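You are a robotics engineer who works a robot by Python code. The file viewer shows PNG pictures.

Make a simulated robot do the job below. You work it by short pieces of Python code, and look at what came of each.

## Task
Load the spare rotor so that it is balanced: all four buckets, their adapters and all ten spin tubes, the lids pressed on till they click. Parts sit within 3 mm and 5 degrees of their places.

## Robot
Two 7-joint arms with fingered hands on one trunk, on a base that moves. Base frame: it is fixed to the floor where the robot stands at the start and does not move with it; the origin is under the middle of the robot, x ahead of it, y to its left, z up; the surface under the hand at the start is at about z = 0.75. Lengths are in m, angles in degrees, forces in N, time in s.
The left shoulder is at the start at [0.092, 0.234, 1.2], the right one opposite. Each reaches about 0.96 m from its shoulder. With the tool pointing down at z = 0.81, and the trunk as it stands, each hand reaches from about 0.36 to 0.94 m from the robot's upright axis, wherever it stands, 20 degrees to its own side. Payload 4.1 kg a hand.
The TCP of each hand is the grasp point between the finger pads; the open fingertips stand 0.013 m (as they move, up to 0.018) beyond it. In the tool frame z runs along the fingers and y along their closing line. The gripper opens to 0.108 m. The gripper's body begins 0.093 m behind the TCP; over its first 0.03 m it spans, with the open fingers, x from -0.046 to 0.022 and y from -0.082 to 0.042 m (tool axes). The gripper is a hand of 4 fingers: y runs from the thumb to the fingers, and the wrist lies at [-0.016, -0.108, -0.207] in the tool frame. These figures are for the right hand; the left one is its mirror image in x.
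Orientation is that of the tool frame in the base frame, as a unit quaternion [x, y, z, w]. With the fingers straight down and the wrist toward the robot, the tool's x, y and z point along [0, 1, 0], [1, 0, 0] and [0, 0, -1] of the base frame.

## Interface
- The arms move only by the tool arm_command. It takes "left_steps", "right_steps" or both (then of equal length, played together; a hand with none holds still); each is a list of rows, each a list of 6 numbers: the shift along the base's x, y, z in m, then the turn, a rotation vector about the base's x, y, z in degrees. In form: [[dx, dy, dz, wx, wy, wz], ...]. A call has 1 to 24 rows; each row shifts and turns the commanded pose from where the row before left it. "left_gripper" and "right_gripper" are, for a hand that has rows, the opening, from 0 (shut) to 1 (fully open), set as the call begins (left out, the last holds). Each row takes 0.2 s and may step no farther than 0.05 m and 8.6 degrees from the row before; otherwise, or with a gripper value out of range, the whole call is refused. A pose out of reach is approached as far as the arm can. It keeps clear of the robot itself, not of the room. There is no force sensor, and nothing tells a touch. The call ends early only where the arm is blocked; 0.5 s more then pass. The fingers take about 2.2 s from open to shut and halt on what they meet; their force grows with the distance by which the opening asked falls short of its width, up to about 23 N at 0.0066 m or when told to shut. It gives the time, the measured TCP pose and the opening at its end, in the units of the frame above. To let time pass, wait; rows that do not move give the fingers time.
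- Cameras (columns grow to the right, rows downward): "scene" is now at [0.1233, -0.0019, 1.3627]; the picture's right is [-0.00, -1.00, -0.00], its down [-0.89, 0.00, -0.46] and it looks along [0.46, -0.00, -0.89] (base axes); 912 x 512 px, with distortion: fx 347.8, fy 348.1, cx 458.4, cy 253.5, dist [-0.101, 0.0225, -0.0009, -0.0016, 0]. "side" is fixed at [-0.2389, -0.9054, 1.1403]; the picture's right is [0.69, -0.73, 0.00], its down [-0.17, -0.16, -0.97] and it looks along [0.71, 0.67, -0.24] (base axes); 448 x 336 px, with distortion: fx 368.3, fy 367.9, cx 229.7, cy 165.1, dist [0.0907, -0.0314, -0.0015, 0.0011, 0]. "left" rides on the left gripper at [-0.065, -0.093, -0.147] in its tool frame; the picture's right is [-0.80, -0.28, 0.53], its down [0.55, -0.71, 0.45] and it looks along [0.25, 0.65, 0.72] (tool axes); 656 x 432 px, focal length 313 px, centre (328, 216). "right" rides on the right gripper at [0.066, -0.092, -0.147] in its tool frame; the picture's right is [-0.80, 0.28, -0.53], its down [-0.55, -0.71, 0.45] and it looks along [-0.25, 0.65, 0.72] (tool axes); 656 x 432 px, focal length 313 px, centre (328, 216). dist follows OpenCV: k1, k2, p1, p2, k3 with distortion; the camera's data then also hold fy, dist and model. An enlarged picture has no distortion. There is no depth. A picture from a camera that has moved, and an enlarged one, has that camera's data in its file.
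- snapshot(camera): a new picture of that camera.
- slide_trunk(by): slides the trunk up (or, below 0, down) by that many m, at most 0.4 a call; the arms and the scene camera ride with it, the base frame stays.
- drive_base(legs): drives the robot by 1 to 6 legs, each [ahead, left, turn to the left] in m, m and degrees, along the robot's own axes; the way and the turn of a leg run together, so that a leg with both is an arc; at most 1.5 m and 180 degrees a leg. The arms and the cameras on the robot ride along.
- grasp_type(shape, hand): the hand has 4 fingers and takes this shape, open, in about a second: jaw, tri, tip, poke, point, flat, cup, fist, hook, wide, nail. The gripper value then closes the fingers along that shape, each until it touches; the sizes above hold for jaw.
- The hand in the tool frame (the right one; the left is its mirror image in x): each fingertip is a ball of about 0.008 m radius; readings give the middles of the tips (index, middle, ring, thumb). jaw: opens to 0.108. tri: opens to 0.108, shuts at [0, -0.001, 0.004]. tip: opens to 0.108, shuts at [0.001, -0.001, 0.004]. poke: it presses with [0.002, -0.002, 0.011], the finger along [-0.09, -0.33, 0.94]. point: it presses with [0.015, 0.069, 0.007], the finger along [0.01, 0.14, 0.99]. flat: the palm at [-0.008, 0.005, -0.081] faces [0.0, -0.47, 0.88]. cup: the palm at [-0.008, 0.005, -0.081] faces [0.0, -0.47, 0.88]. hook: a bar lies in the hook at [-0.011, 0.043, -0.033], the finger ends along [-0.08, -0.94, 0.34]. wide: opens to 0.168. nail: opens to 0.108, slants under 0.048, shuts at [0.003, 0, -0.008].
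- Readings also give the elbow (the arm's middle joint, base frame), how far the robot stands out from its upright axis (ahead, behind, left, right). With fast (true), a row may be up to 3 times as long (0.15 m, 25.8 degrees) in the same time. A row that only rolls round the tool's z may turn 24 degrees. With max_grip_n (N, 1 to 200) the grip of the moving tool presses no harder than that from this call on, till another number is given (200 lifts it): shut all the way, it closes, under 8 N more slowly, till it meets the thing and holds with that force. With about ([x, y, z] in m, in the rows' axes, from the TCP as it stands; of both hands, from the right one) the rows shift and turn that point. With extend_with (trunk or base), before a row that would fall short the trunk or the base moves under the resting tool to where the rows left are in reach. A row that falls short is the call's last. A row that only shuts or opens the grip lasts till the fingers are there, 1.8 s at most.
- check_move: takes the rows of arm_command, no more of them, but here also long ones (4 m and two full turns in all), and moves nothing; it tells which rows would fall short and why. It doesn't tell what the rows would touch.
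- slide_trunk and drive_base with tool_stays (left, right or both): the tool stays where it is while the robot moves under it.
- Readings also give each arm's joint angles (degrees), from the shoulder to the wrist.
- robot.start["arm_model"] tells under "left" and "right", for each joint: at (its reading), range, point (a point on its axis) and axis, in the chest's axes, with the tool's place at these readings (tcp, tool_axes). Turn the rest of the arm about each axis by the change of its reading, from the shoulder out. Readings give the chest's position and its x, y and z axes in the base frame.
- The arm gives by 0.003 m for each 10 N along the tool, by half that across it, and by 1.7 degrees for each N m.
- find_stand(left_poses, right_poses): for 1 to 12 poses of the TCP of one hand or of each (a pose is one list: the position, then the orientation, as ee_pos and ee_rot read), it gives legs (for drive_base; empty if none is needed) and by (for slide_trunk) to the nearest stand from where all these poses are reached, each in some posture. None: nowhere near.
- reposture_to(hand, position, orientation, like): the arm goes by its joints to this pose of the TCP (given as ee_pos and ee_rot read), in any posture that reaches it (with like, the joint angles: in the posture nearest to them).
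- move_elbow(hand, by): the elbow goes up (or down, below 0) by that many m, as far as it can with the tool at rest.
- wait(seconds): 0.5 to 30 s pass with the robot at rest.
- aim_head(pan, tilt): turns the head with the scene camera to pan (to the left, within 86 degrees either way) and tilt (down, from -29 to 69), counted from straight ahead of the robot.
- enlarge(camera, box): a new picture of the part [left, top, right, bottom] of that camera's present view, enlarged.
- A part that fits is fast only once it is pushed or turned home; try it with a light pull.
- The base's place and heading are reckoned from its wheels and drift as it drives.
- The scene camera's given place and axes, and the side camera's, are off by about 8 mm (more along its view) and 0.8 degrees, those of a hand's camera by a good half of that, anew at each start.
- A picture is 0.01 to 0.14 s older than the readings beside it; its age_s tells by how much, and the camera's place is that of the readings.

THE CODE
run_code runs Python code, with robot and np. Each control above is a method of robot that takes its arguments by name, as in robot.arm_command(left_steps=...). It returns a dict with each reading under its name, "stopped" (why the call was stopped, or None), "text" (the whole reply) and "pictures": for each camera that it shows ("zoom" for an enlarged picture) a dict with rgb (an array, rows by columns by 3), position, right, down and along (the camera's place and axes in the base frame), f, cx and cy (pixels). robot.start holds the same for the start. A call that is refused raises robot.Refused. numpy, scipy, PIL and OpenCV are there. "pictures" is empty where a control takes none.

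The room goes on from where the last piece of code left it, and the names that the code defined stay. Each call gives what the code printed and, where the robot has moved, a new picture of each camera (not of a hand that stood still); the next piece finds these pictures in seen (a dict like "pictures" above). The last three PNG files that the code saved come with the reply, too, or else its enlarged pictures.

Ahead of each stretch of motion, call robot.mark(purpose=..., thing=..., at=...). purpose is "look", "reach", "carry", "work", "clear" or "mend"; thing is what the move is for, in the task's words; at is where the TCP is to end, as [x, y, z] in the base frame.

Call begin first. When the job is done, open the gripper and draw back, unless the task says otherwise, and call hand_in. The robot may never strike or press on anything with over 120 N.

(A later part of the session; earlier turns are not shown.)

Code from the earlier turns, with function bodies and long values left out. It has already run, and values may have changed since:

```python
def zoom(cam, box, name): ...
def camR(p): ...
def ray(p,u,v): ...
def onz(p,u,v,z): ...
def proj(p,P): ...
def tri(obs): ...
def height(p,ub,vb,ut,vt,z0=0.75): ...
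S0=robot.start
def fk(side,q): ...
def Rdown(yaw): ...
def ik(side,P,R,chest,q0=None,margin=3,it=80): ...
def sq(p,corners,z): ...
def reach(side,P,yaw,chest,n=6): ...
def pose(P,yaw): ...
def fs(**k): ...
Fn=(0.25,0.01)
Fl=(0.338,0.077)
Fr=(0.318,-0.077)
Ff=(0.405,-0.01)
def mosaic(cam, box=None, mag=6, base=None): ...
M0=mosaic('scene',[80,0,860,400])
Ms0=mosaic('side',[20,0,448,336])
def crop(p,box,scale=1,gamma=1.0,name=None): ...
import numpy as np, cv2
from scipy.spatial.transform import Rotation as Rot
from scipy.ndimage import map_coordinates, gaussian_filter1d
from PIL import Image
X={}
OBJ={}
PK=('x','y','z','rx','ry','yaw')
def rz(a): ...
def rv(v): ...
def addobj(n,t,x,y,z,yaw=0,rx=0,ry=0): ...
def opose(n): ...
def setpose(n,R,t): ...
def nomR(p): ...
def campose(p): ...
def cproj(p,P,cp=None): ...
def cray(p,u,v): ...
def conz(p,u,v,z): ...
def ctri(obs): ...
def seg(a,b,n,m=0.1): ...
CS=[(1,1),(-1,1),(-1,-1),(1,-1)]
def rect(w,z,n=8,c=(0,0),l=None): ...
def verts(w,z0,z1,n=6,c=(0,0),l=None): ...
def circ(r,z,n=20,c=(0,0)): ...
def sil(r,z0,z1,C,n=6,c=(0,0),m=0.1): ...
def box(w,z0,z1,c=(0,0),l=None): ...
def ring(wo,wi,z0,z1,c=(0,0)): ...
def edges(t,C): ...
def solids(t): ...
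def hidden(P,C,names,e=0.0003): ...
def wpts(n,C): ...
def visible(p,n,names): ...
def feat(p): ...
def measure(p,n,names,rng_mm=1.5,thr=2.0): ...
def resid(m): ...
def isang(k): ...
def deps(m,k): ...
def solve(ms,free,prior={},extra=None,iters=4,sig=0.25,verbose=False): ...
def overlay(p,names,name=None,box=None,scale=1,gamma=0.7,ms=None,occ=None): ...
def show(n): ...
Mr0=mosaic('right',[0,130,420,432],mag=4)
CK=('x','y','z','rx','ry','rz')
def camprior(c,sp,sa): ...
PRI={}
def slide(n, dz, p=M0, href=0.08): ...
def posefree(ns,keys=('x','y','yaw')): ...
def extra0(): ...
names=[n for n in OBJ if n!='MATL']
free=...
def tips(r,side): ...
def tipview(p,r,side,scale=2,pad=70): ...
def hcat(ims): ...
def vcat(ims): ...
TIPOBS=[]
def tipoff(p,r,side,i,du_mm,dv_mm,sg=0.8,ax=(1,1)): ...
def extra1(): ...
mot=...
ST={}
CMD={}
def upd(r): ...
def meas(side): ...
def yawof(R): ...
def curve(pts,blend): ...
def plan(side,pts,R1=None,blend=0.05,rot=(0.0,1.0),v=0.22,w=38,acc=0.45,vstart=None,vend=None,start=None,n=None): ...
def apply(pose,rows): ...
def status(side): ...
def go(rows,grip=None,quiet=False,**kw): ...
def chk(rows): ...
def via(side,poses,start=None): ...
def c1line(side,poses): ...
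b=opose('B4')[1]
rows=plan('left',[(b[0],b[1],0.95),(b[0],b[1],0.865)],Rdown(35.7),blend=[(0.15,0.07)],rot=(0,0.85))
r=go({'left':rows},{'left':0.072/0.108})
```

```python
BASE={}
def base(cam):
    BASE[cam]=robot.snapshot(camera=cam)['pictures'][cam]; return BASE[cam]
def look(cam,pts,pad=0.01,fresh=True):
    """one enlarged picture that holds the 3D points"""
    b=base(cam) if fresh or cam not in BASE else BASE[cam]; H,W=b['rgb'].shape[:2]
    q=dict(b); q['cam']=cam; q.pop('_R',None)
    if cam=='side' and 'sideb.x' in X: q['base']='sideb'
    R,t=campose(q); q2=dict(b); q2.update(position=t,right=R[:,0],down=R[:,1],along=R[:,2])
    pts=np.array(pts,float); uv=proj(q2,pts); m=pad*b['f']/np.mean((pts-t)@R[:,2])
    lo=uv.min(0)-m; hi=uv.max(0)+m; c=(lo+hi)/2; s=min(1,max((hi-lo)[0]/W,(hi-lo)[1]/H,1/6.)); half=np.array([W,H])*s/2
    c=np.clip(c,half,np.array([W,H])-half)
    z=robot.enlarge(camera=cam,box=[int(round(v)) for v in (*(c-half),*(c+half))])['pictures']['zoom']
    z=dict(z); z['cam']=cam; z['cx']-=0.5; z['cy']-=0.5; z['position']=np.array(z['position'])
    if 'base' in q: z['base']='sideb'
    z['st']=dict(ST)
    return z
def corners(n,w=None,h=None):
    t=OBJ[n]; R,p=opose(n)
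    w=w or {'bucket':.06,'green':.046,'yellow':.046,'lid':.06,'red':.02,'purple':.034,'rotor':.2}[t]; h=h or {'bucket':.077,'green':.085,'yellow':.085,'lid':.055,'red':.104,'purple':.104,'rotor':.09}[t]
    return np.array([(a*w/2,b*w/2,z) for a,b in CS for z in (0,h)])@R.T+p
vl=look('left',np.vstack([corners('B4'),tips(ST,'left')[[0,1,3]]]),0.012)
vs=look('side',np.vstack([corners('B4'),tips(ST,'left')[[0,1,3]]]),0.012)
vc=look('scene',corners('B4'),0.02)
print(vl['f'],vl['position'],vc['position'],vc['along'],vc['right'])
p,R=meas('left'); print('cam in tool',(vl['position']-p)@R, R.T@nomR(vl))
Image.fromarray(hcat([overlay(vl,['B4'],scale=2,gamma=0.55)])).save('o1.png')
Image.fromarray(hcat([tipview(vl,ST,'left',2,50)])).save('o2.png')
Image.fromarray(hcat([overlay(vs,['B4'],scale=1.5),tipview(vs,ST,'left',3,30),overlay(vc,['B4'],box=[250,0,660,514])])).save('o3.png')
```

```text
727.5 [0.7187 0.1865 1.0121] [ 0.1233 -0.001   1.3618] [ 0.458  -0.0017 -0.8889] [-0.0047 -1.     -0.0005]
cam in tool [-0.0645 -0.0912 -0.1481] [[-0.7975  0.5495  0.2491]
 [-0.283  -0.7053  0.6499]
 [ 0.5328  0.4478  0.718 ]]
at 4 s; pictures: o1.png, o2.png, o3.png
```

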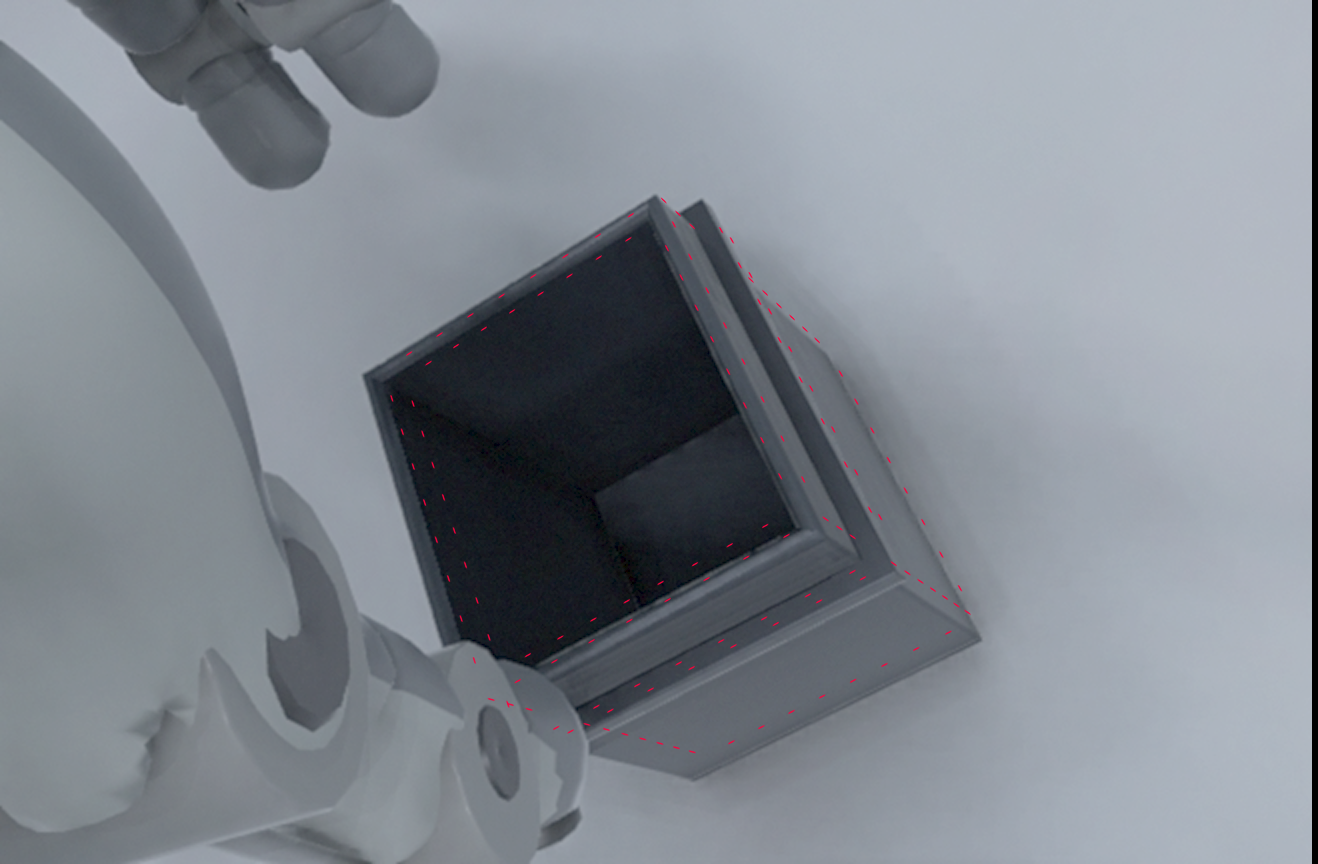

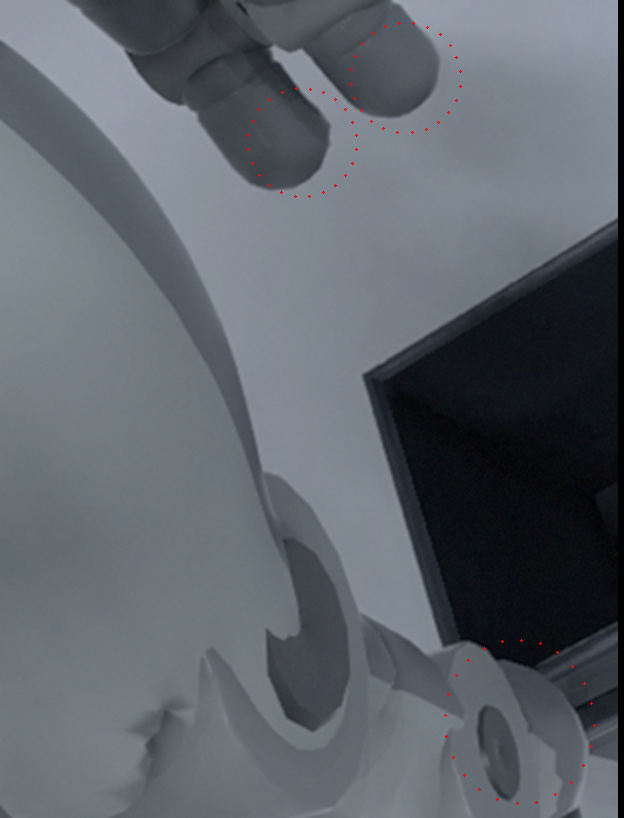

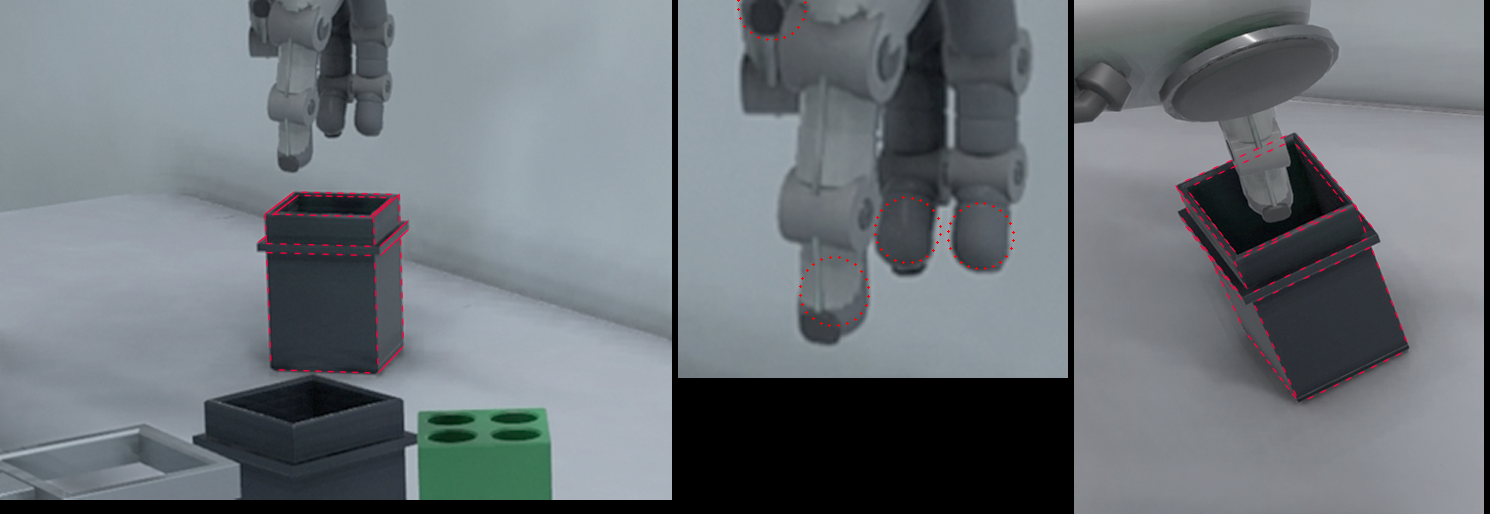

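```python
lib2 = r'''
MOUNT={}
def _m(t,r,d,a):
    R=np.stack([r,d,a],1).astype(float); u,s,vt=np.linalg.svd(R); return np.array(t,float),u@vt
MOUNT['left']=_m([-0.064,-0.091,-0.148],[-0.7975,-0.284,0.532],[0.5495,-0.706,0.4468],[0.249,0.649,0.719])
MOUNT['right']=_m([0.065,-0.093,-0.1475],[-0.7985,0.283,-0.5312],[-0.548,-0.707,0.4473],[-0.249,0.648,0.7195])
def tool(st,side): return np.array(st[side+'_ee_pos'],float),Rot.from_quat(st[side+'_ee_rot']).as_matrix()
def handify(v):
    if v['cam'] in MOUNT:
        p,R=tool(v['st'],v['cam']); t,Q=MOUNT[v['cam']]; v['pos_given']=v['position']; v['position']=p+R@t; v['_R']=R@Q
    return v
def handspheres(st,side):
    p,R=tool(st,side); T=np.array(st[side+'_fingertips']); sg=-1 if side=='left' else 1; S=[]
    def chain(a,b,ra,rb,n=8):
        for u in np.linspace(0,1,n): S.append((*(p+R@(a+(b-a)*u)),ra+(rb-ra)*u))
    tb=np.array([-0.002*sg,-0.034,-0.085]); tm=T[3]+(tb-T[3])*0.25+[0,-0.004,0]
    chain(T[3]+[0,-0.001,0.001],tm,0.0095,0.0135,4); chain(tm,tb,0.0135,0.019,7)
    for i in range(3):
        if T[i][2]>-0.03:
            kb=np.array([T[i][0],0.033,-0.085]); km=T[i]+(kb-T[i])*0.45+[0,0.008,0]
            chain(T[i],km,0.0085,0.0115,6); chain(km,kb,0.0115,0.012,5)
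    chain(np.array([-0.01*sg,-0.005,-0.105]),np.array([-0.016*sg,-0.108,-0.207]),0.036,0.05,5)
    return np.array(S)
def handmask(p,P,C):
    st=p.get('st')
    if not st: return np.zeros(len(P),bool)
    if '_hs' not in p: p['_hs']=np.vstack([handspheres(st,s) for s in('left','right')])
    S=p['_hs'].copy()
    if p.get('base') and p['cam']!='side':
        d=[X.get(p['base']+'.'+k,0.) for k in ('x','y','z','rx','ry','rz')]; S[:,:3]=S[:,:3]@rv(d[3:]).T+d[:3]
    d=P-C; L=np.linalg.norm(d,axis=1); d=d/L[:,None]; c=S[:,:3]-C; t=d@c.T; dist2=(c*c).sum(1)[None]-t*t
    return ((dist2<S[:,3][None]**2)&(t>0)&(t<L[:,None]+0.002)).any(1)
_vis0=globals().get('_vis0') or visible
def visible(p,n,names):
    idx,uv,tv,depth=_vis0(p,n,names)
    if len(idx):
        C=campose(p)[1]; P,_=wpts(n,C); idx=idx[~handmask(p,P[idx],C)]
    return idx,uv,tv,depth
def align(pairs,occ,free,sig,extra=None,seed=0,N=1500,it=28):
    """global search over the linearised parameters; pairs: [(view,name)], sig: spread of each free parameter"""
    sig=np.array(sig,float); PR=[];JJ=[]; rg=np.random.default_rng(seed); Lmm=14; s=np.arange(-Lmm,Lmm+0.01,0.1)
    for k in free: X.setdefault(k,0.)
    for p,n in pairs:
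        idx,uv,tv,depth=visible(p,n,occ)
        if len(idx)<3: continue
        uv=uv[idx];tv=tv[idx]; nv=np.stack([-tv[:,1],tv[:,0]],1); ppm=p['f']/np.median(depth[idx])*1e-3
        al=np.linspace(-1,1,7)*max(2,1.2*ppm)
        pts=uv[:,None,None,:]+nv[:,None,None,:]*(s*ppm)[None,:,None,None]+tv[:,None,None,:]*al[None,None,:,None]; sh=pts.shape[:3]
        prof=cv2.remap(feat(p),pts[...,0].reshape(sh[0],-1).astype(np.float32),pts[...,1].reshape(sh[0],-1).astype(np.float32),cv2.INTER_LINEAR,borderMode=cv2.BORDER_REPLICATE).reshape(*sh,3).mean(2)
        sg=max(0.8/ppm,0.15)/0.1; gr=np.linalg.norm(gaussian_filter1d(prof,sg,axis=1,order=1,mode='nearest'),axis=2)*sg*2.5/np.sqrt(3)
        c=6 if OBJ[n]=='lid' else 25; gr=gr/(gr+c)
        m=dict(p=p,n=n,idx=idx,q=uv,nv=nv,w=np.ones(len(idx))/ppm); J=np.zeros((len(idx),len(free)))
        for j,k in enumerate(free):
            if deps(m,k):
                h=0.02 if isang(k) else 5e-5; X[k]+=h; J[:,j]=resid(m)/h; X[k]-=h
        PR.append(gr*p.get('w',1)); JJ.append(J*sig)
    PR=np.vstack(PR); J=np.vstack(JJ); ii=np.arange(len(J))[None]
    if extra:
        r0=extra(); JE=np.zeros((len(r0),len(free)))
        for j,k in enumerate(free):
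            h=0.02 if isang(k) else 5e-5; X[k]+=h; JE[:,j]=(extra()-r0)/h*sig[j]; X[k]-=h
    best=None
    for sm0 in (1.2,0.6,0.3):
        mu=np.zeros(len(free)); Cv=np.eye(len(free))
        for k in range(it):
            sm=max(0.1,sm0*0.87**k); Ps=gaussian_filter1d(PR,sm/0.1,axis=1)
            Z=rg.multivariate_normal(mu,Cv,N); j=np.clip(np.round((Z@J.T+Lmm)/0.1).astype(int),0,len(s)-1)
            sc=Ps[ii,j].sum(1)-0.15*(Z*Z).sum(1)
            if extra: sc-=0.15*((r0[None]+Z@JE.T)**2).sum(1)
            E=Z[np.argsort(-sc)[:N//12]]; mu=E.mean(0); Cv=0.7*np.atleast_2d(np.cov(E.T))+0.3*Cv+1e-6*np.eye(len(free))
        if best is None or sc.max()>best[0]: best=(sc.max(),mu)
    for k,d in zip(free,best[1]*sig): X[k]+=d
    return best[0]/len(J)
'''
open('lib2.py','w').write(lib2); exec(lib2)
_look=look
def look(cam,pts,pad=0.01,fresh=True): return handify(_look(cam,pts,pad,fresh))
S0st={k:v for k,v in S0.items() if k not in('pictures','text','arm_model')}
old=vl['position'].copy(); handify(vl); Mr0['st']=S0st; handify(Mr0)
# fingertip end balls as seen in the left camera (pixels of vl)
T=tips(ST,'left')
for i,(u,v) in ((0,(389,66)),(1,(276,135))):
    TIPOBS.append((vl,T[i]+[0,0,-0.001],np.array([u/2-0.25,v/2-0.25]),3.0,np.array([1,1])))
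def extraTip(): return np.concatenate([(cproj(p,T)[0]-q)/s*ax for p,T,q,s,ax in TIPOBS])
fl=[f'cam_left.{k}' for k in CK]
for _ in range(2): print(align([(vl,'B4')],names,fl+['B4.x','B4.y','B4.yaw'],[.003]*3+[.4]*3+[.001,.001,.3],extraTip))
for rg in (0.8,0.5):
    ms=[m for m in [measure(p,'B4',names,rg) for p in (vl,)] if m]
    pr=dict(PRI); pr.update({'B4.x':(.7549,.001),'B4.y':(.2911,.001),'B4.yaw':(35.67,.3)})
    solve(ms,fl+['B4.x','B4.y','B4.yaw'],pr,extraTip,sig=0.2,verbose=True)
print({k:round(X[k],4) for k in fl},show('B4'),extraTip()[-4:])
Image.fromarray(hcat([overlay(vl,['B4'],scale=2,gamma=0.55)])).save('o1.png')
```

```text
0.369177453187586
0.39885402080592747
n 124 median |r| mm 0.114 inl 0.93
n 123 median |r| mm 0.112 inl 0.95
{'cam_left.x': np.float64(0.0032), 'cam_left.y': np.float64(0.0028), 'cam_left.z': np.float64(0.0104), 'cam_left.rx': np.float64(0.3187), 'cam_left.ry': np.float64(0.0014), 'cam_left.rz': np.float64(-0.341)} B4 x=0.7546 y=0.2907 z=0.7489 rx=0.00 ry=0.00 yaw=35.60 [-0.3735  0.1632  0.4196 -0.0892]
at 4 s; pictures: o1.png
```

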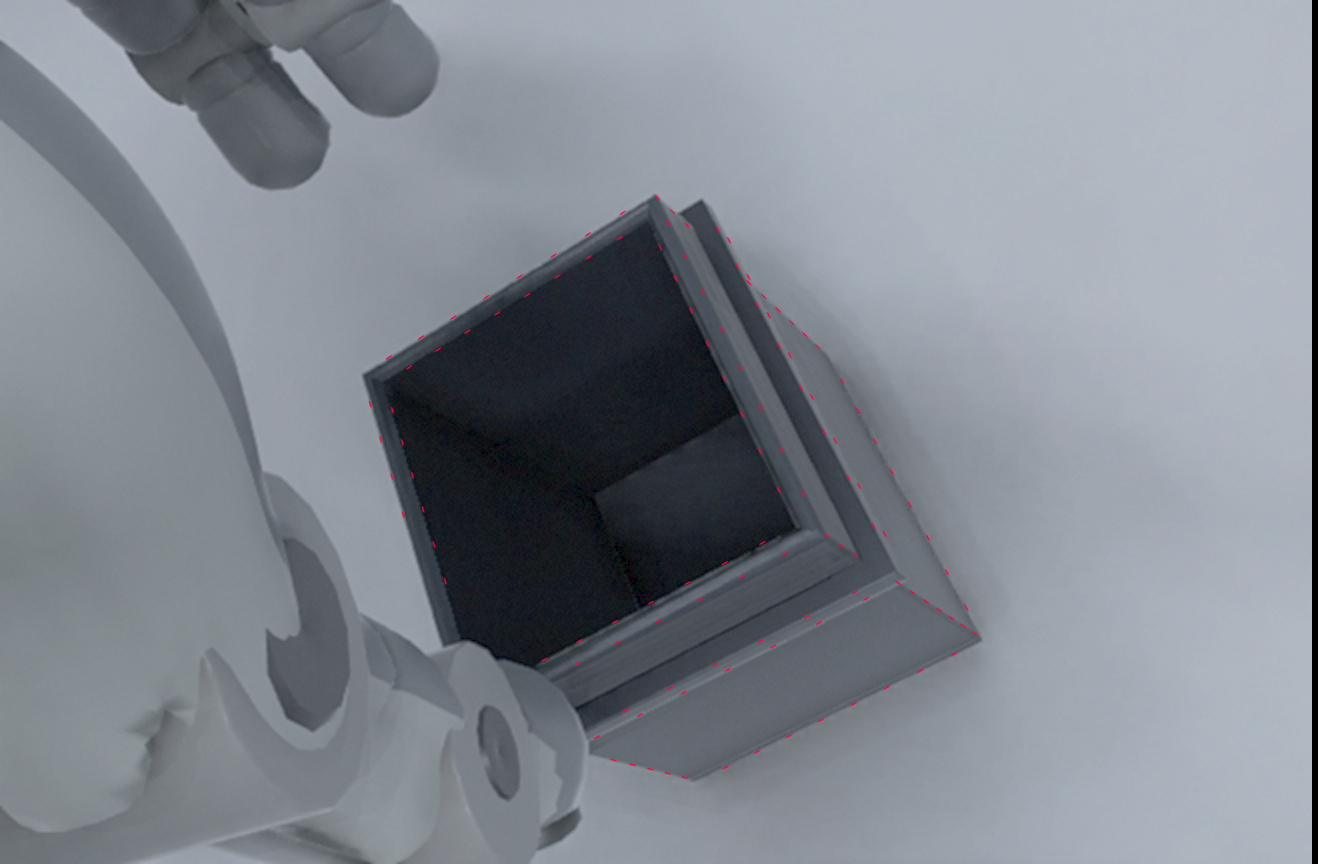

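```python
def grip(side,g,force=None):
    kw={} if force is None else {'max_grip_n':force}
    r=go({side:np.zeros((1,6))},{side:g},quiet=True,**kw); print('t',ST['time_s'],'open',ST[side+'_opening'],ST[side+'_fingertips'],meas(side)[0]); return r
b=opose('B4')[1]; Rg=Rdown(35.6); tg=b+[0,0,0.0759]-Rg[:,0]*0.002
e=(meas('left')[0]-CMD['left'][0])*0.6
go({'left':plan('left',[tg-e],Rg,v=0.1,acc=0.25)})
grip('left',0,15)
vl2=look('left',np.vstack([corners('B4'),tips(ST,'left')[[0,1,3]]]),0.008)
vs2=look('side',np.vstack([corners('B4'),tips(ST,'left')[[0,1,3]]]),0.012)
overlay(vl2,['B4'],'o1.png',scale=2,gamma=0.55); overlay(vs2,['B4'],'o2.png',scale=2.5)
```

```text
left t 5.4 pos [0.755  0.289  0.8251] yaw 35.6 err mm [-0.6  0.7 -0.2] deg [0.21 0.15 0.04] open 0.0731 q [58.9, 48.1, -71.7, 88.6, 35.9, -78.2, 96.5] elbow [0.3883, 0.448, 1.0804] chest [0.0043, -0.0003, 1.1807]
t 7.3 open 0.047 [[-0.0098, 0.0299, 0.0039], [0.0086, 0.0317, 0.0045], [0.0275, -0.0066, -0.0657], [0.0031, -0.0346, 0.003]] [0.7551 0.2892 0.8252]
at 7 s; pictures: scene, left, side, o1.png, o2.png
```

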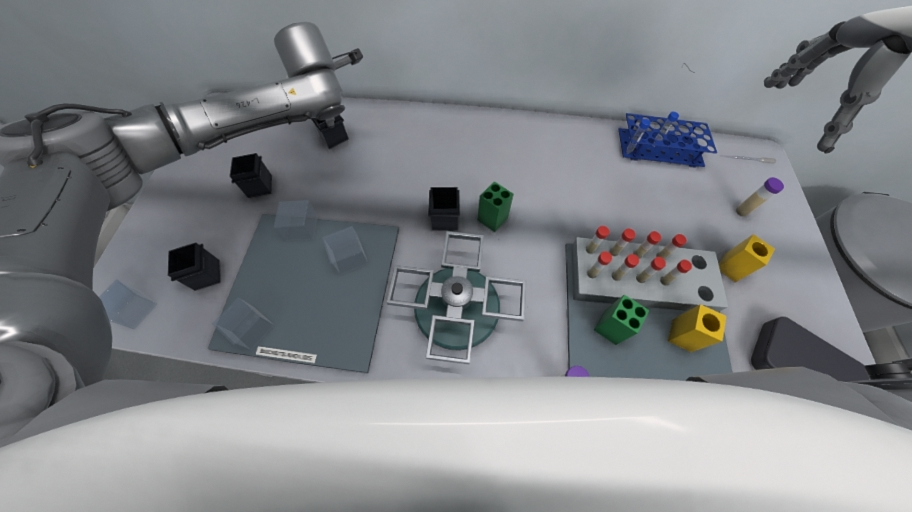

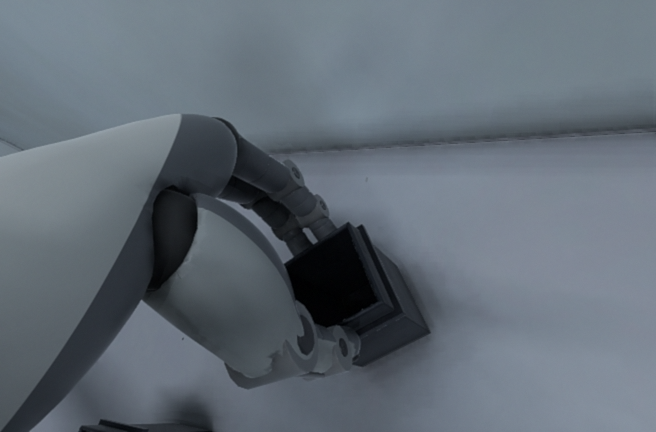

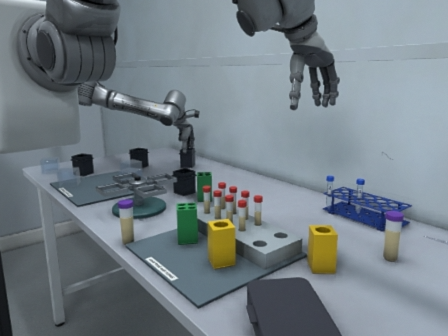

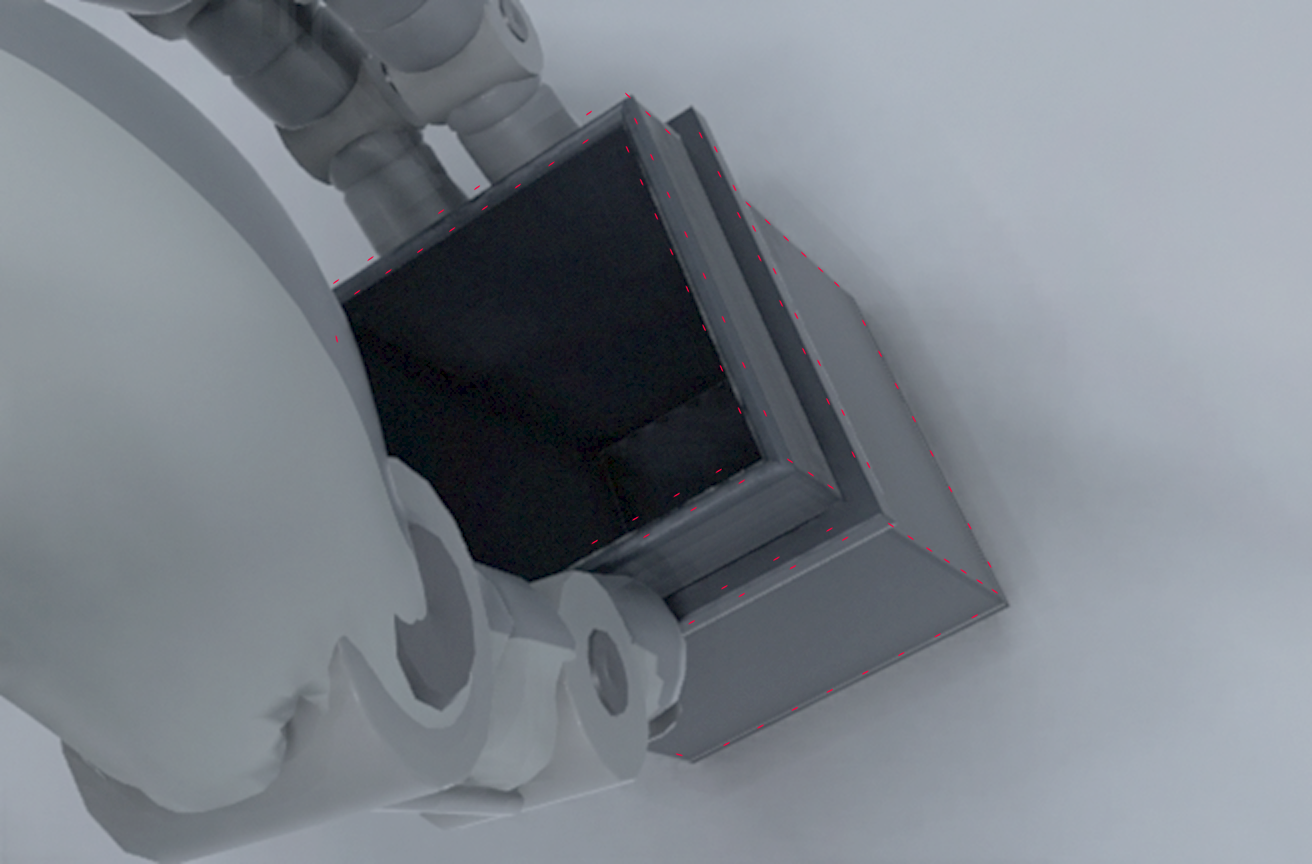

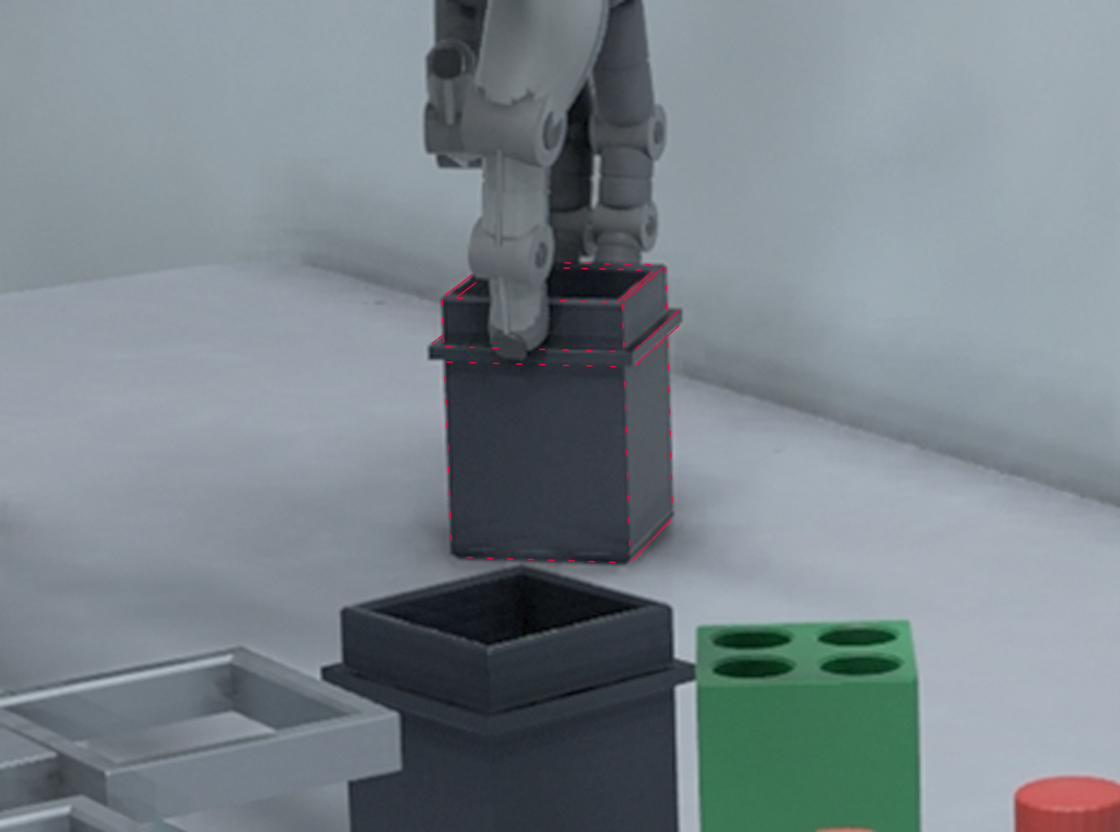

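```python
robot.mark(purpose='carry',thing='bucket to the right frame of the rotor',at=[0.311,-0.079,0.85])
p0=CMD['left'][0]
go({'left':plan('left',[p0+[0,0,0.11],p0+[-0.03,-0.06,0.125]],Rdown(28),blend=[(0.07,0.06)],rot=(0.3,1))})
before={s:(CMD[s],meas(s)) for s in CMD}; rb0=np.array(ST['robot x, y, heading'])
r=robot.drive_base(legs=[[-0.2,0,0]]); upd(r); print(r['text'])
for s in CMD:
    (pc,Rc),(pm,Rm)=before[s]; p,R=meas(s); CMD[s]=(p+(pc-pm)*0.5,rz(ST['robot x, y, heading'][2]-rb0[2])@Rc)
```

```text
left t 9.0 pos [0.7241 0.2294 0.9509] yaw 28.0 err mm [-1.5  1.1  0.6] deg [ 0.1  -0.06 -0.01] open 0.0462 q [67.2, 52.3, -67.6, 104.5, 44.0, -89.3, 93.8] elbow [0.402, 0.4586, 1.1381] chest [0.0034, -0.0003, 1.1814]
time_s: 11.3
left_ee_pos: [0.5253, 0.2362, 0.9501]
left_ee_rot: [0.511, 0.859, 0.002, 0.0]
left_opening: 0.0462
left_shape: tri
left_fingertips: [[-0.0098, 0.0299, 0.0039], [0.0086, 0.0317, 0.0045], [0.0266, -0.0056, -0.0703], [0.0031, -0.0346, 0.003]]
left_joint angles: [67.2, 52.2, -67.6, 104.4, 44.1, -89.3, 93.7]
left_elbow: [0.1988, 0.4611, 1.1413]
right_ee_pos: [0.2815, -0.4578, 1.0783]
right_ee_rot: [0.704, 0.71, 0.0, -0.001]
right_opening: 0.1076
right_shape: jaw
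right_fingertips: [[0.0083, 0.0615, 0.0036], [-0.0095, 0.0617, 0.0041], [-0.0279, 0.0627, 0.0001], [-0.0075, -0.0603, 0.0018]]
right_joint angles: [2.1, 146.8, -31.7, 135.3, 66.9, -5.2, 69.3]
right_elbow: [-0.106, -0.4621, 1.4917]
trunk travel left (down, up): [-0.688, 0.252]
robot x, y, heading: [-0.2005, -0.0034, 0.4]
stands out: [0.785, 0.289, 0.525, 0.543]
chest position: [-0.193, -0.0004, 1.1818]
chest axes: [[1.0, 0.0082, -0.0041], [-0.0082, 1.0, 0.0006], [0.0041, -0.0006, 1.0]]
head pan, tilt: [-0.3, 62.5]
at 11 s; pictures: scene, right, left, side
```

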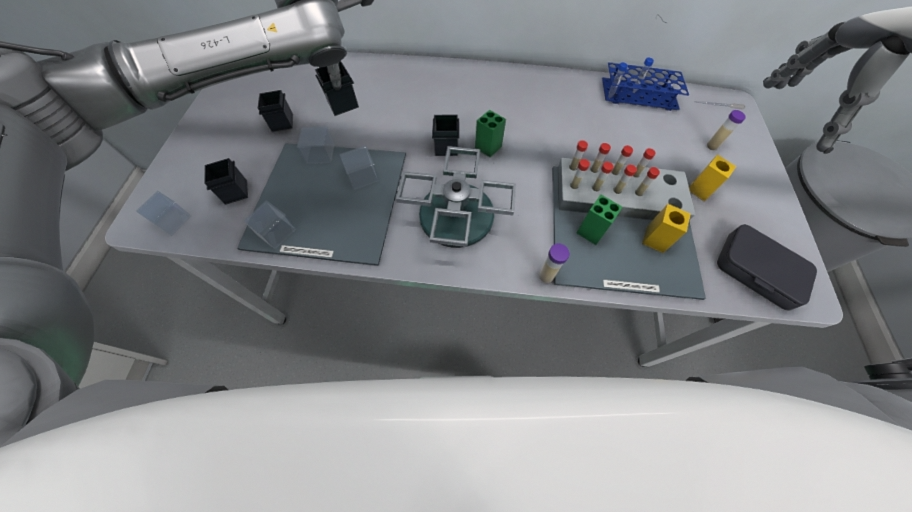

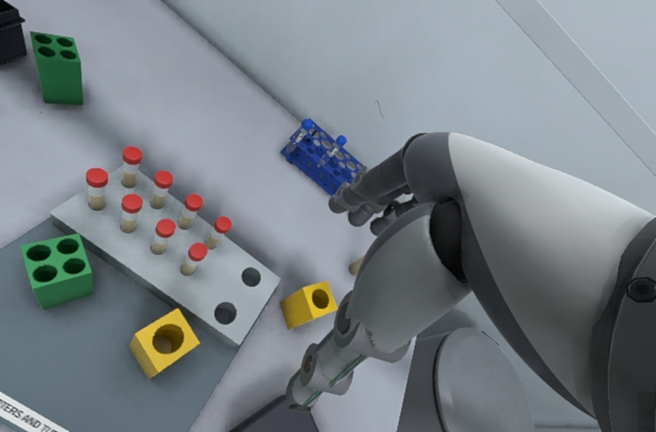

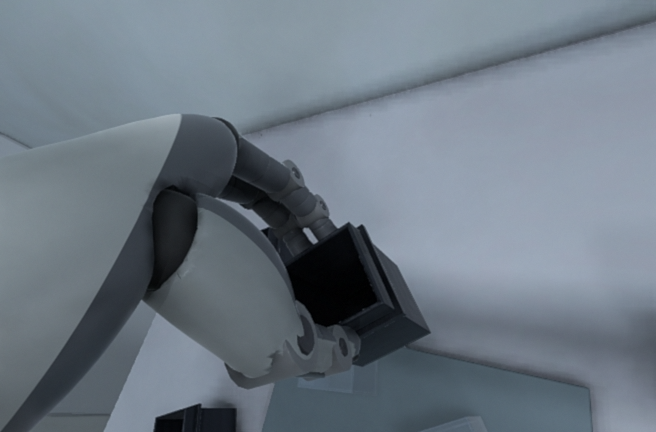

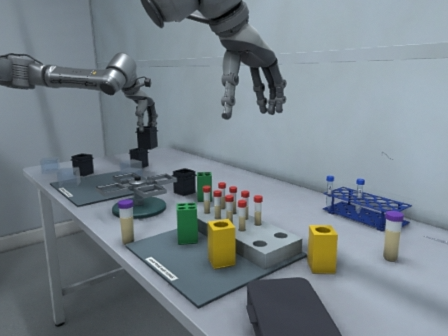

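```python
def mos(cam,box,mag):
    m=mosaic(cam,box,mag); m['st']=dict(ST); return handify(m)
M1=mos('scene',[125,55,760,295],6)
Mr1=mos('right',[0,10,370,400],4)
Ml1=mos('left',[270,205,450,380],5)
Ms1=mos('side',[110,90,190,160],6)
Image.fromarray((255*(Ml1['rgb']/255.)**0.5).astype(np.uint8)).save('o1.png')
print(Ml1['rgb'].shape, M1['position'],M1['right'],M1['along'])
```

```text
(876, 905, 3) [-0.0737  0.0001  1.3623] [ 0.0035 -1.     -0.0006] [ 0.4575  0.0021 -0.8892]
at 11 s; pictures: o1.png
```

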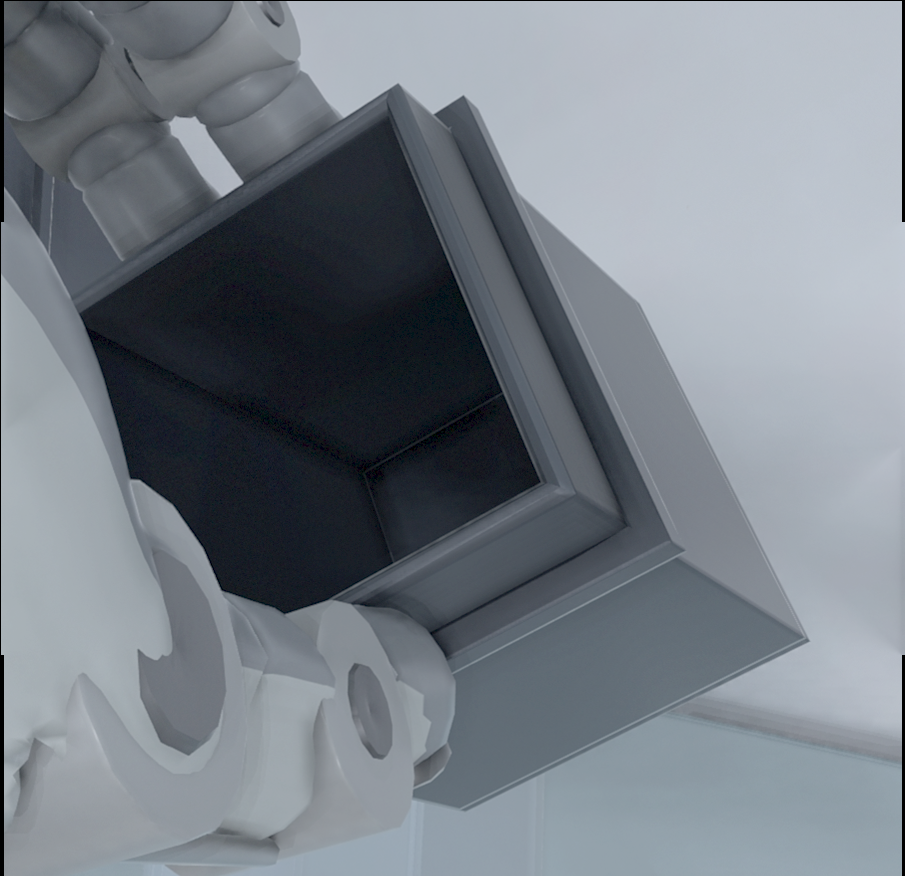

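```python
lib3 = r'''
def fof(p): return p['f']*(1+X.get('cam_'+p['cam']+'.f',0.))
def cproj(p,P,cp=None):
    R,t=cp or campose(p); c=(np.atleast_2d(P)-t)@R; f=fof(p)
    return np.stack([c[:,0]/c[:,2]*f+p['cx'],c[:,1]/c[:,2]*f+p['cy']],1)
def cray(p,u,v):
    R,t=campose(p); f=fof(p); d=R@np.array([(u-p['cx'])/f,(v-p['cy'])/f,1.]); return t,d/np.linalg.norm(d)
_edges0=globals().get('_edges0') or edges
def edges(t,C):
    g=lambda k:X[t+':'+k]
    if t=='bucket':
        return rect(g('w'),g('h'))+rect(g('wi'),g('hi'))+rect(g('wf'),g('zf1'))+rect(g('wf'),g('zf0'))+rect(g('w'),0)+verts(g('w'),0,g('zf0'),8)+verts(g('w'),g('zf1'),g('h'),3)
    return _edges0(t,C)
_solids0=globals().get('_solids0') or solids
def solids(t):
    g=lambda k:X[t+':'+k]
    if t=='bucket': return ring(g('w'),g('wi'),0,min(g('hi'),g('h')))+ring(g('w'),g('w')-0.002,0,g('h'))+[box(g('w'),0,0.003)]+ring(g('wf'),g('w')-0.002,g('zf0'),g('zf1'))
    return _solids0(t)
ADJ=[0]
def addadj(v,sp=0.0005,sa=0.06):
    if 'adj' not in v:
        ADJ[0]+=1; v['adj']='adj%d'%ADJ[0]
    for k in CK: X.setdefault(v['adj']+'.'+k,0.); PRI[v['adj']+'.'+k]=(0,sa if k[0]=='r' else sp)
    return [v['adj']+'.'+k for k in CK]
def inhand(n,side,st=None):
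    p,R=tool(st or ST,side); Ro,t=opose(n); return R.T@Ro,R.T@(t-p)
def puthand(n,side,H,st=None):
    p,R=tool(st or ST,side); setpose(n,R@H[0],p+R@H[1])
def hstr(H):
    Q=Rdown(0)@H[0]; y=np.degrees(np.arctan2(Q[1,0],Q[0,0])); y=(y+45)%90-45
    return 'origin in tool %s mm, axis tilt (tool x,y) %s deg, yaw %.2f'%((H[1]*1e3).round(1),np.degrees(H[0][:2,2]).round(2),y)
'''
open('lib3.py','w').write(lib3); exec(lib3)
X['bucket:hi']=0.0752; X['bucket:h']=0.0758
addobj('B4o','bucket',X['B4.x'],X['B4.y'],0,X['B4.yaw'])
H=inhand('B4','left',vl2['st']); puthand('B4','left',H)
static=[n for n in names if n!='B4']
for v in (M0,Mr0,vl,vl2): v['base']='pre'
for k in CK: X['pre.'+k]=0.
# the tip observations of the start belong to the old frame
def Tw(p,T,pre):
    if not pre: return T
    d=[X['pre.'+k] for k in CK]; return rv(d[3:])@T+d[:3]
TIPOBS=[(*t[:5],True) for t in TIPOBS]
def extraTip(): return np.concatenate([(cproj(p,Tw(p,T,pre))[0]-q)/s*ax for p,T,q,s,ax,pre in TIPOBS])
def extra1(): return np.r_[extra0(),extraTip()]
a1_=addadj(M1,0.004,0.4); a2_=addadj(Mr1,0.004,0.4)
big=[n for n in static if OBJ[n]!='lid']
for _ in range(2):
    print(align([(M1,n) for n in big],static,[a1_[i] for i in (0,1,2,5)],[.003,.003,.001,.3]), {k:round(X[k],4) for k in a1_})
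    print(align([(Mr1,n) for n in big],static,a2_,[.003,.003,.002,.3,.3,.3]), {k:round(X[k],4) for k in a2_})
fb=['B4.'+k for k in PK]
for _ in range(2): print(align([(Ml1,'B4')],['B4'],fb,[.001]*3+[1,1,1]),show('B4'))
overlay(M1,static+['B4'],'o1.png',scale=0.42); overlay(Mr1,static,'o2.png',scale=0.7); overlay(Ml1,['B4'],'o3.png',gamma=0.5)
```

```text
0.38455893012553954 {'adj1.x': np.float64(-0.0046), 'adj1.y': np.float64(-0.0013), 'adj1.z': np.float64(-0.0005), 'adj1.rx': 0.0, 'adj1.ry': 0.0, 'adj1.rz': np.float64(-0.1729)}
0.3210348143340776 {'adj2.x': np.float64(-0.007), 'adj2.y': np.float64(-0.0043), 'adj2.z': np.float64(-0.0012), 'adj2.rx': np.float64(-0.0423), 'adj2.ry': np.float64(-0.2023), 'adj2.rz': np.float64(-0.2387)}
0.47700327404409093 {'adj1.x': np.float64(-0.0046), 'adj1.y': np.float64(-0.0017), 'adj1.z': np.float64(-0.0003), 'adj1.rx': 0.0, 'adj1.ry': 0.0, 'adj1.rz': np.float64(-0.1429)}
0.4796853533377493 {'adj2.x': np.float64(-0.0067), 'adj2.y': np.float64(-0.0042), 'adj2.z': np.float64(-0.0008), 'adj2.rx': np.float64(-0.0598), 'adj2.ry': np.float64(-0.1591), 'adj2.rz': np.float64(-0.2352)}
0.42463518315933596 B4 x=0.5245 y=0.2368 z=0.8747 rx=0.28 ry=-0.32 yaw=27.67
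0.42881611558201765 B4 x=0.5245 y=0.2367 z=0.8748 rx=0.28 ry=-0.34 yaw=27.68
at 11 s; pictures: o1.png, o2.png, o3.png
```

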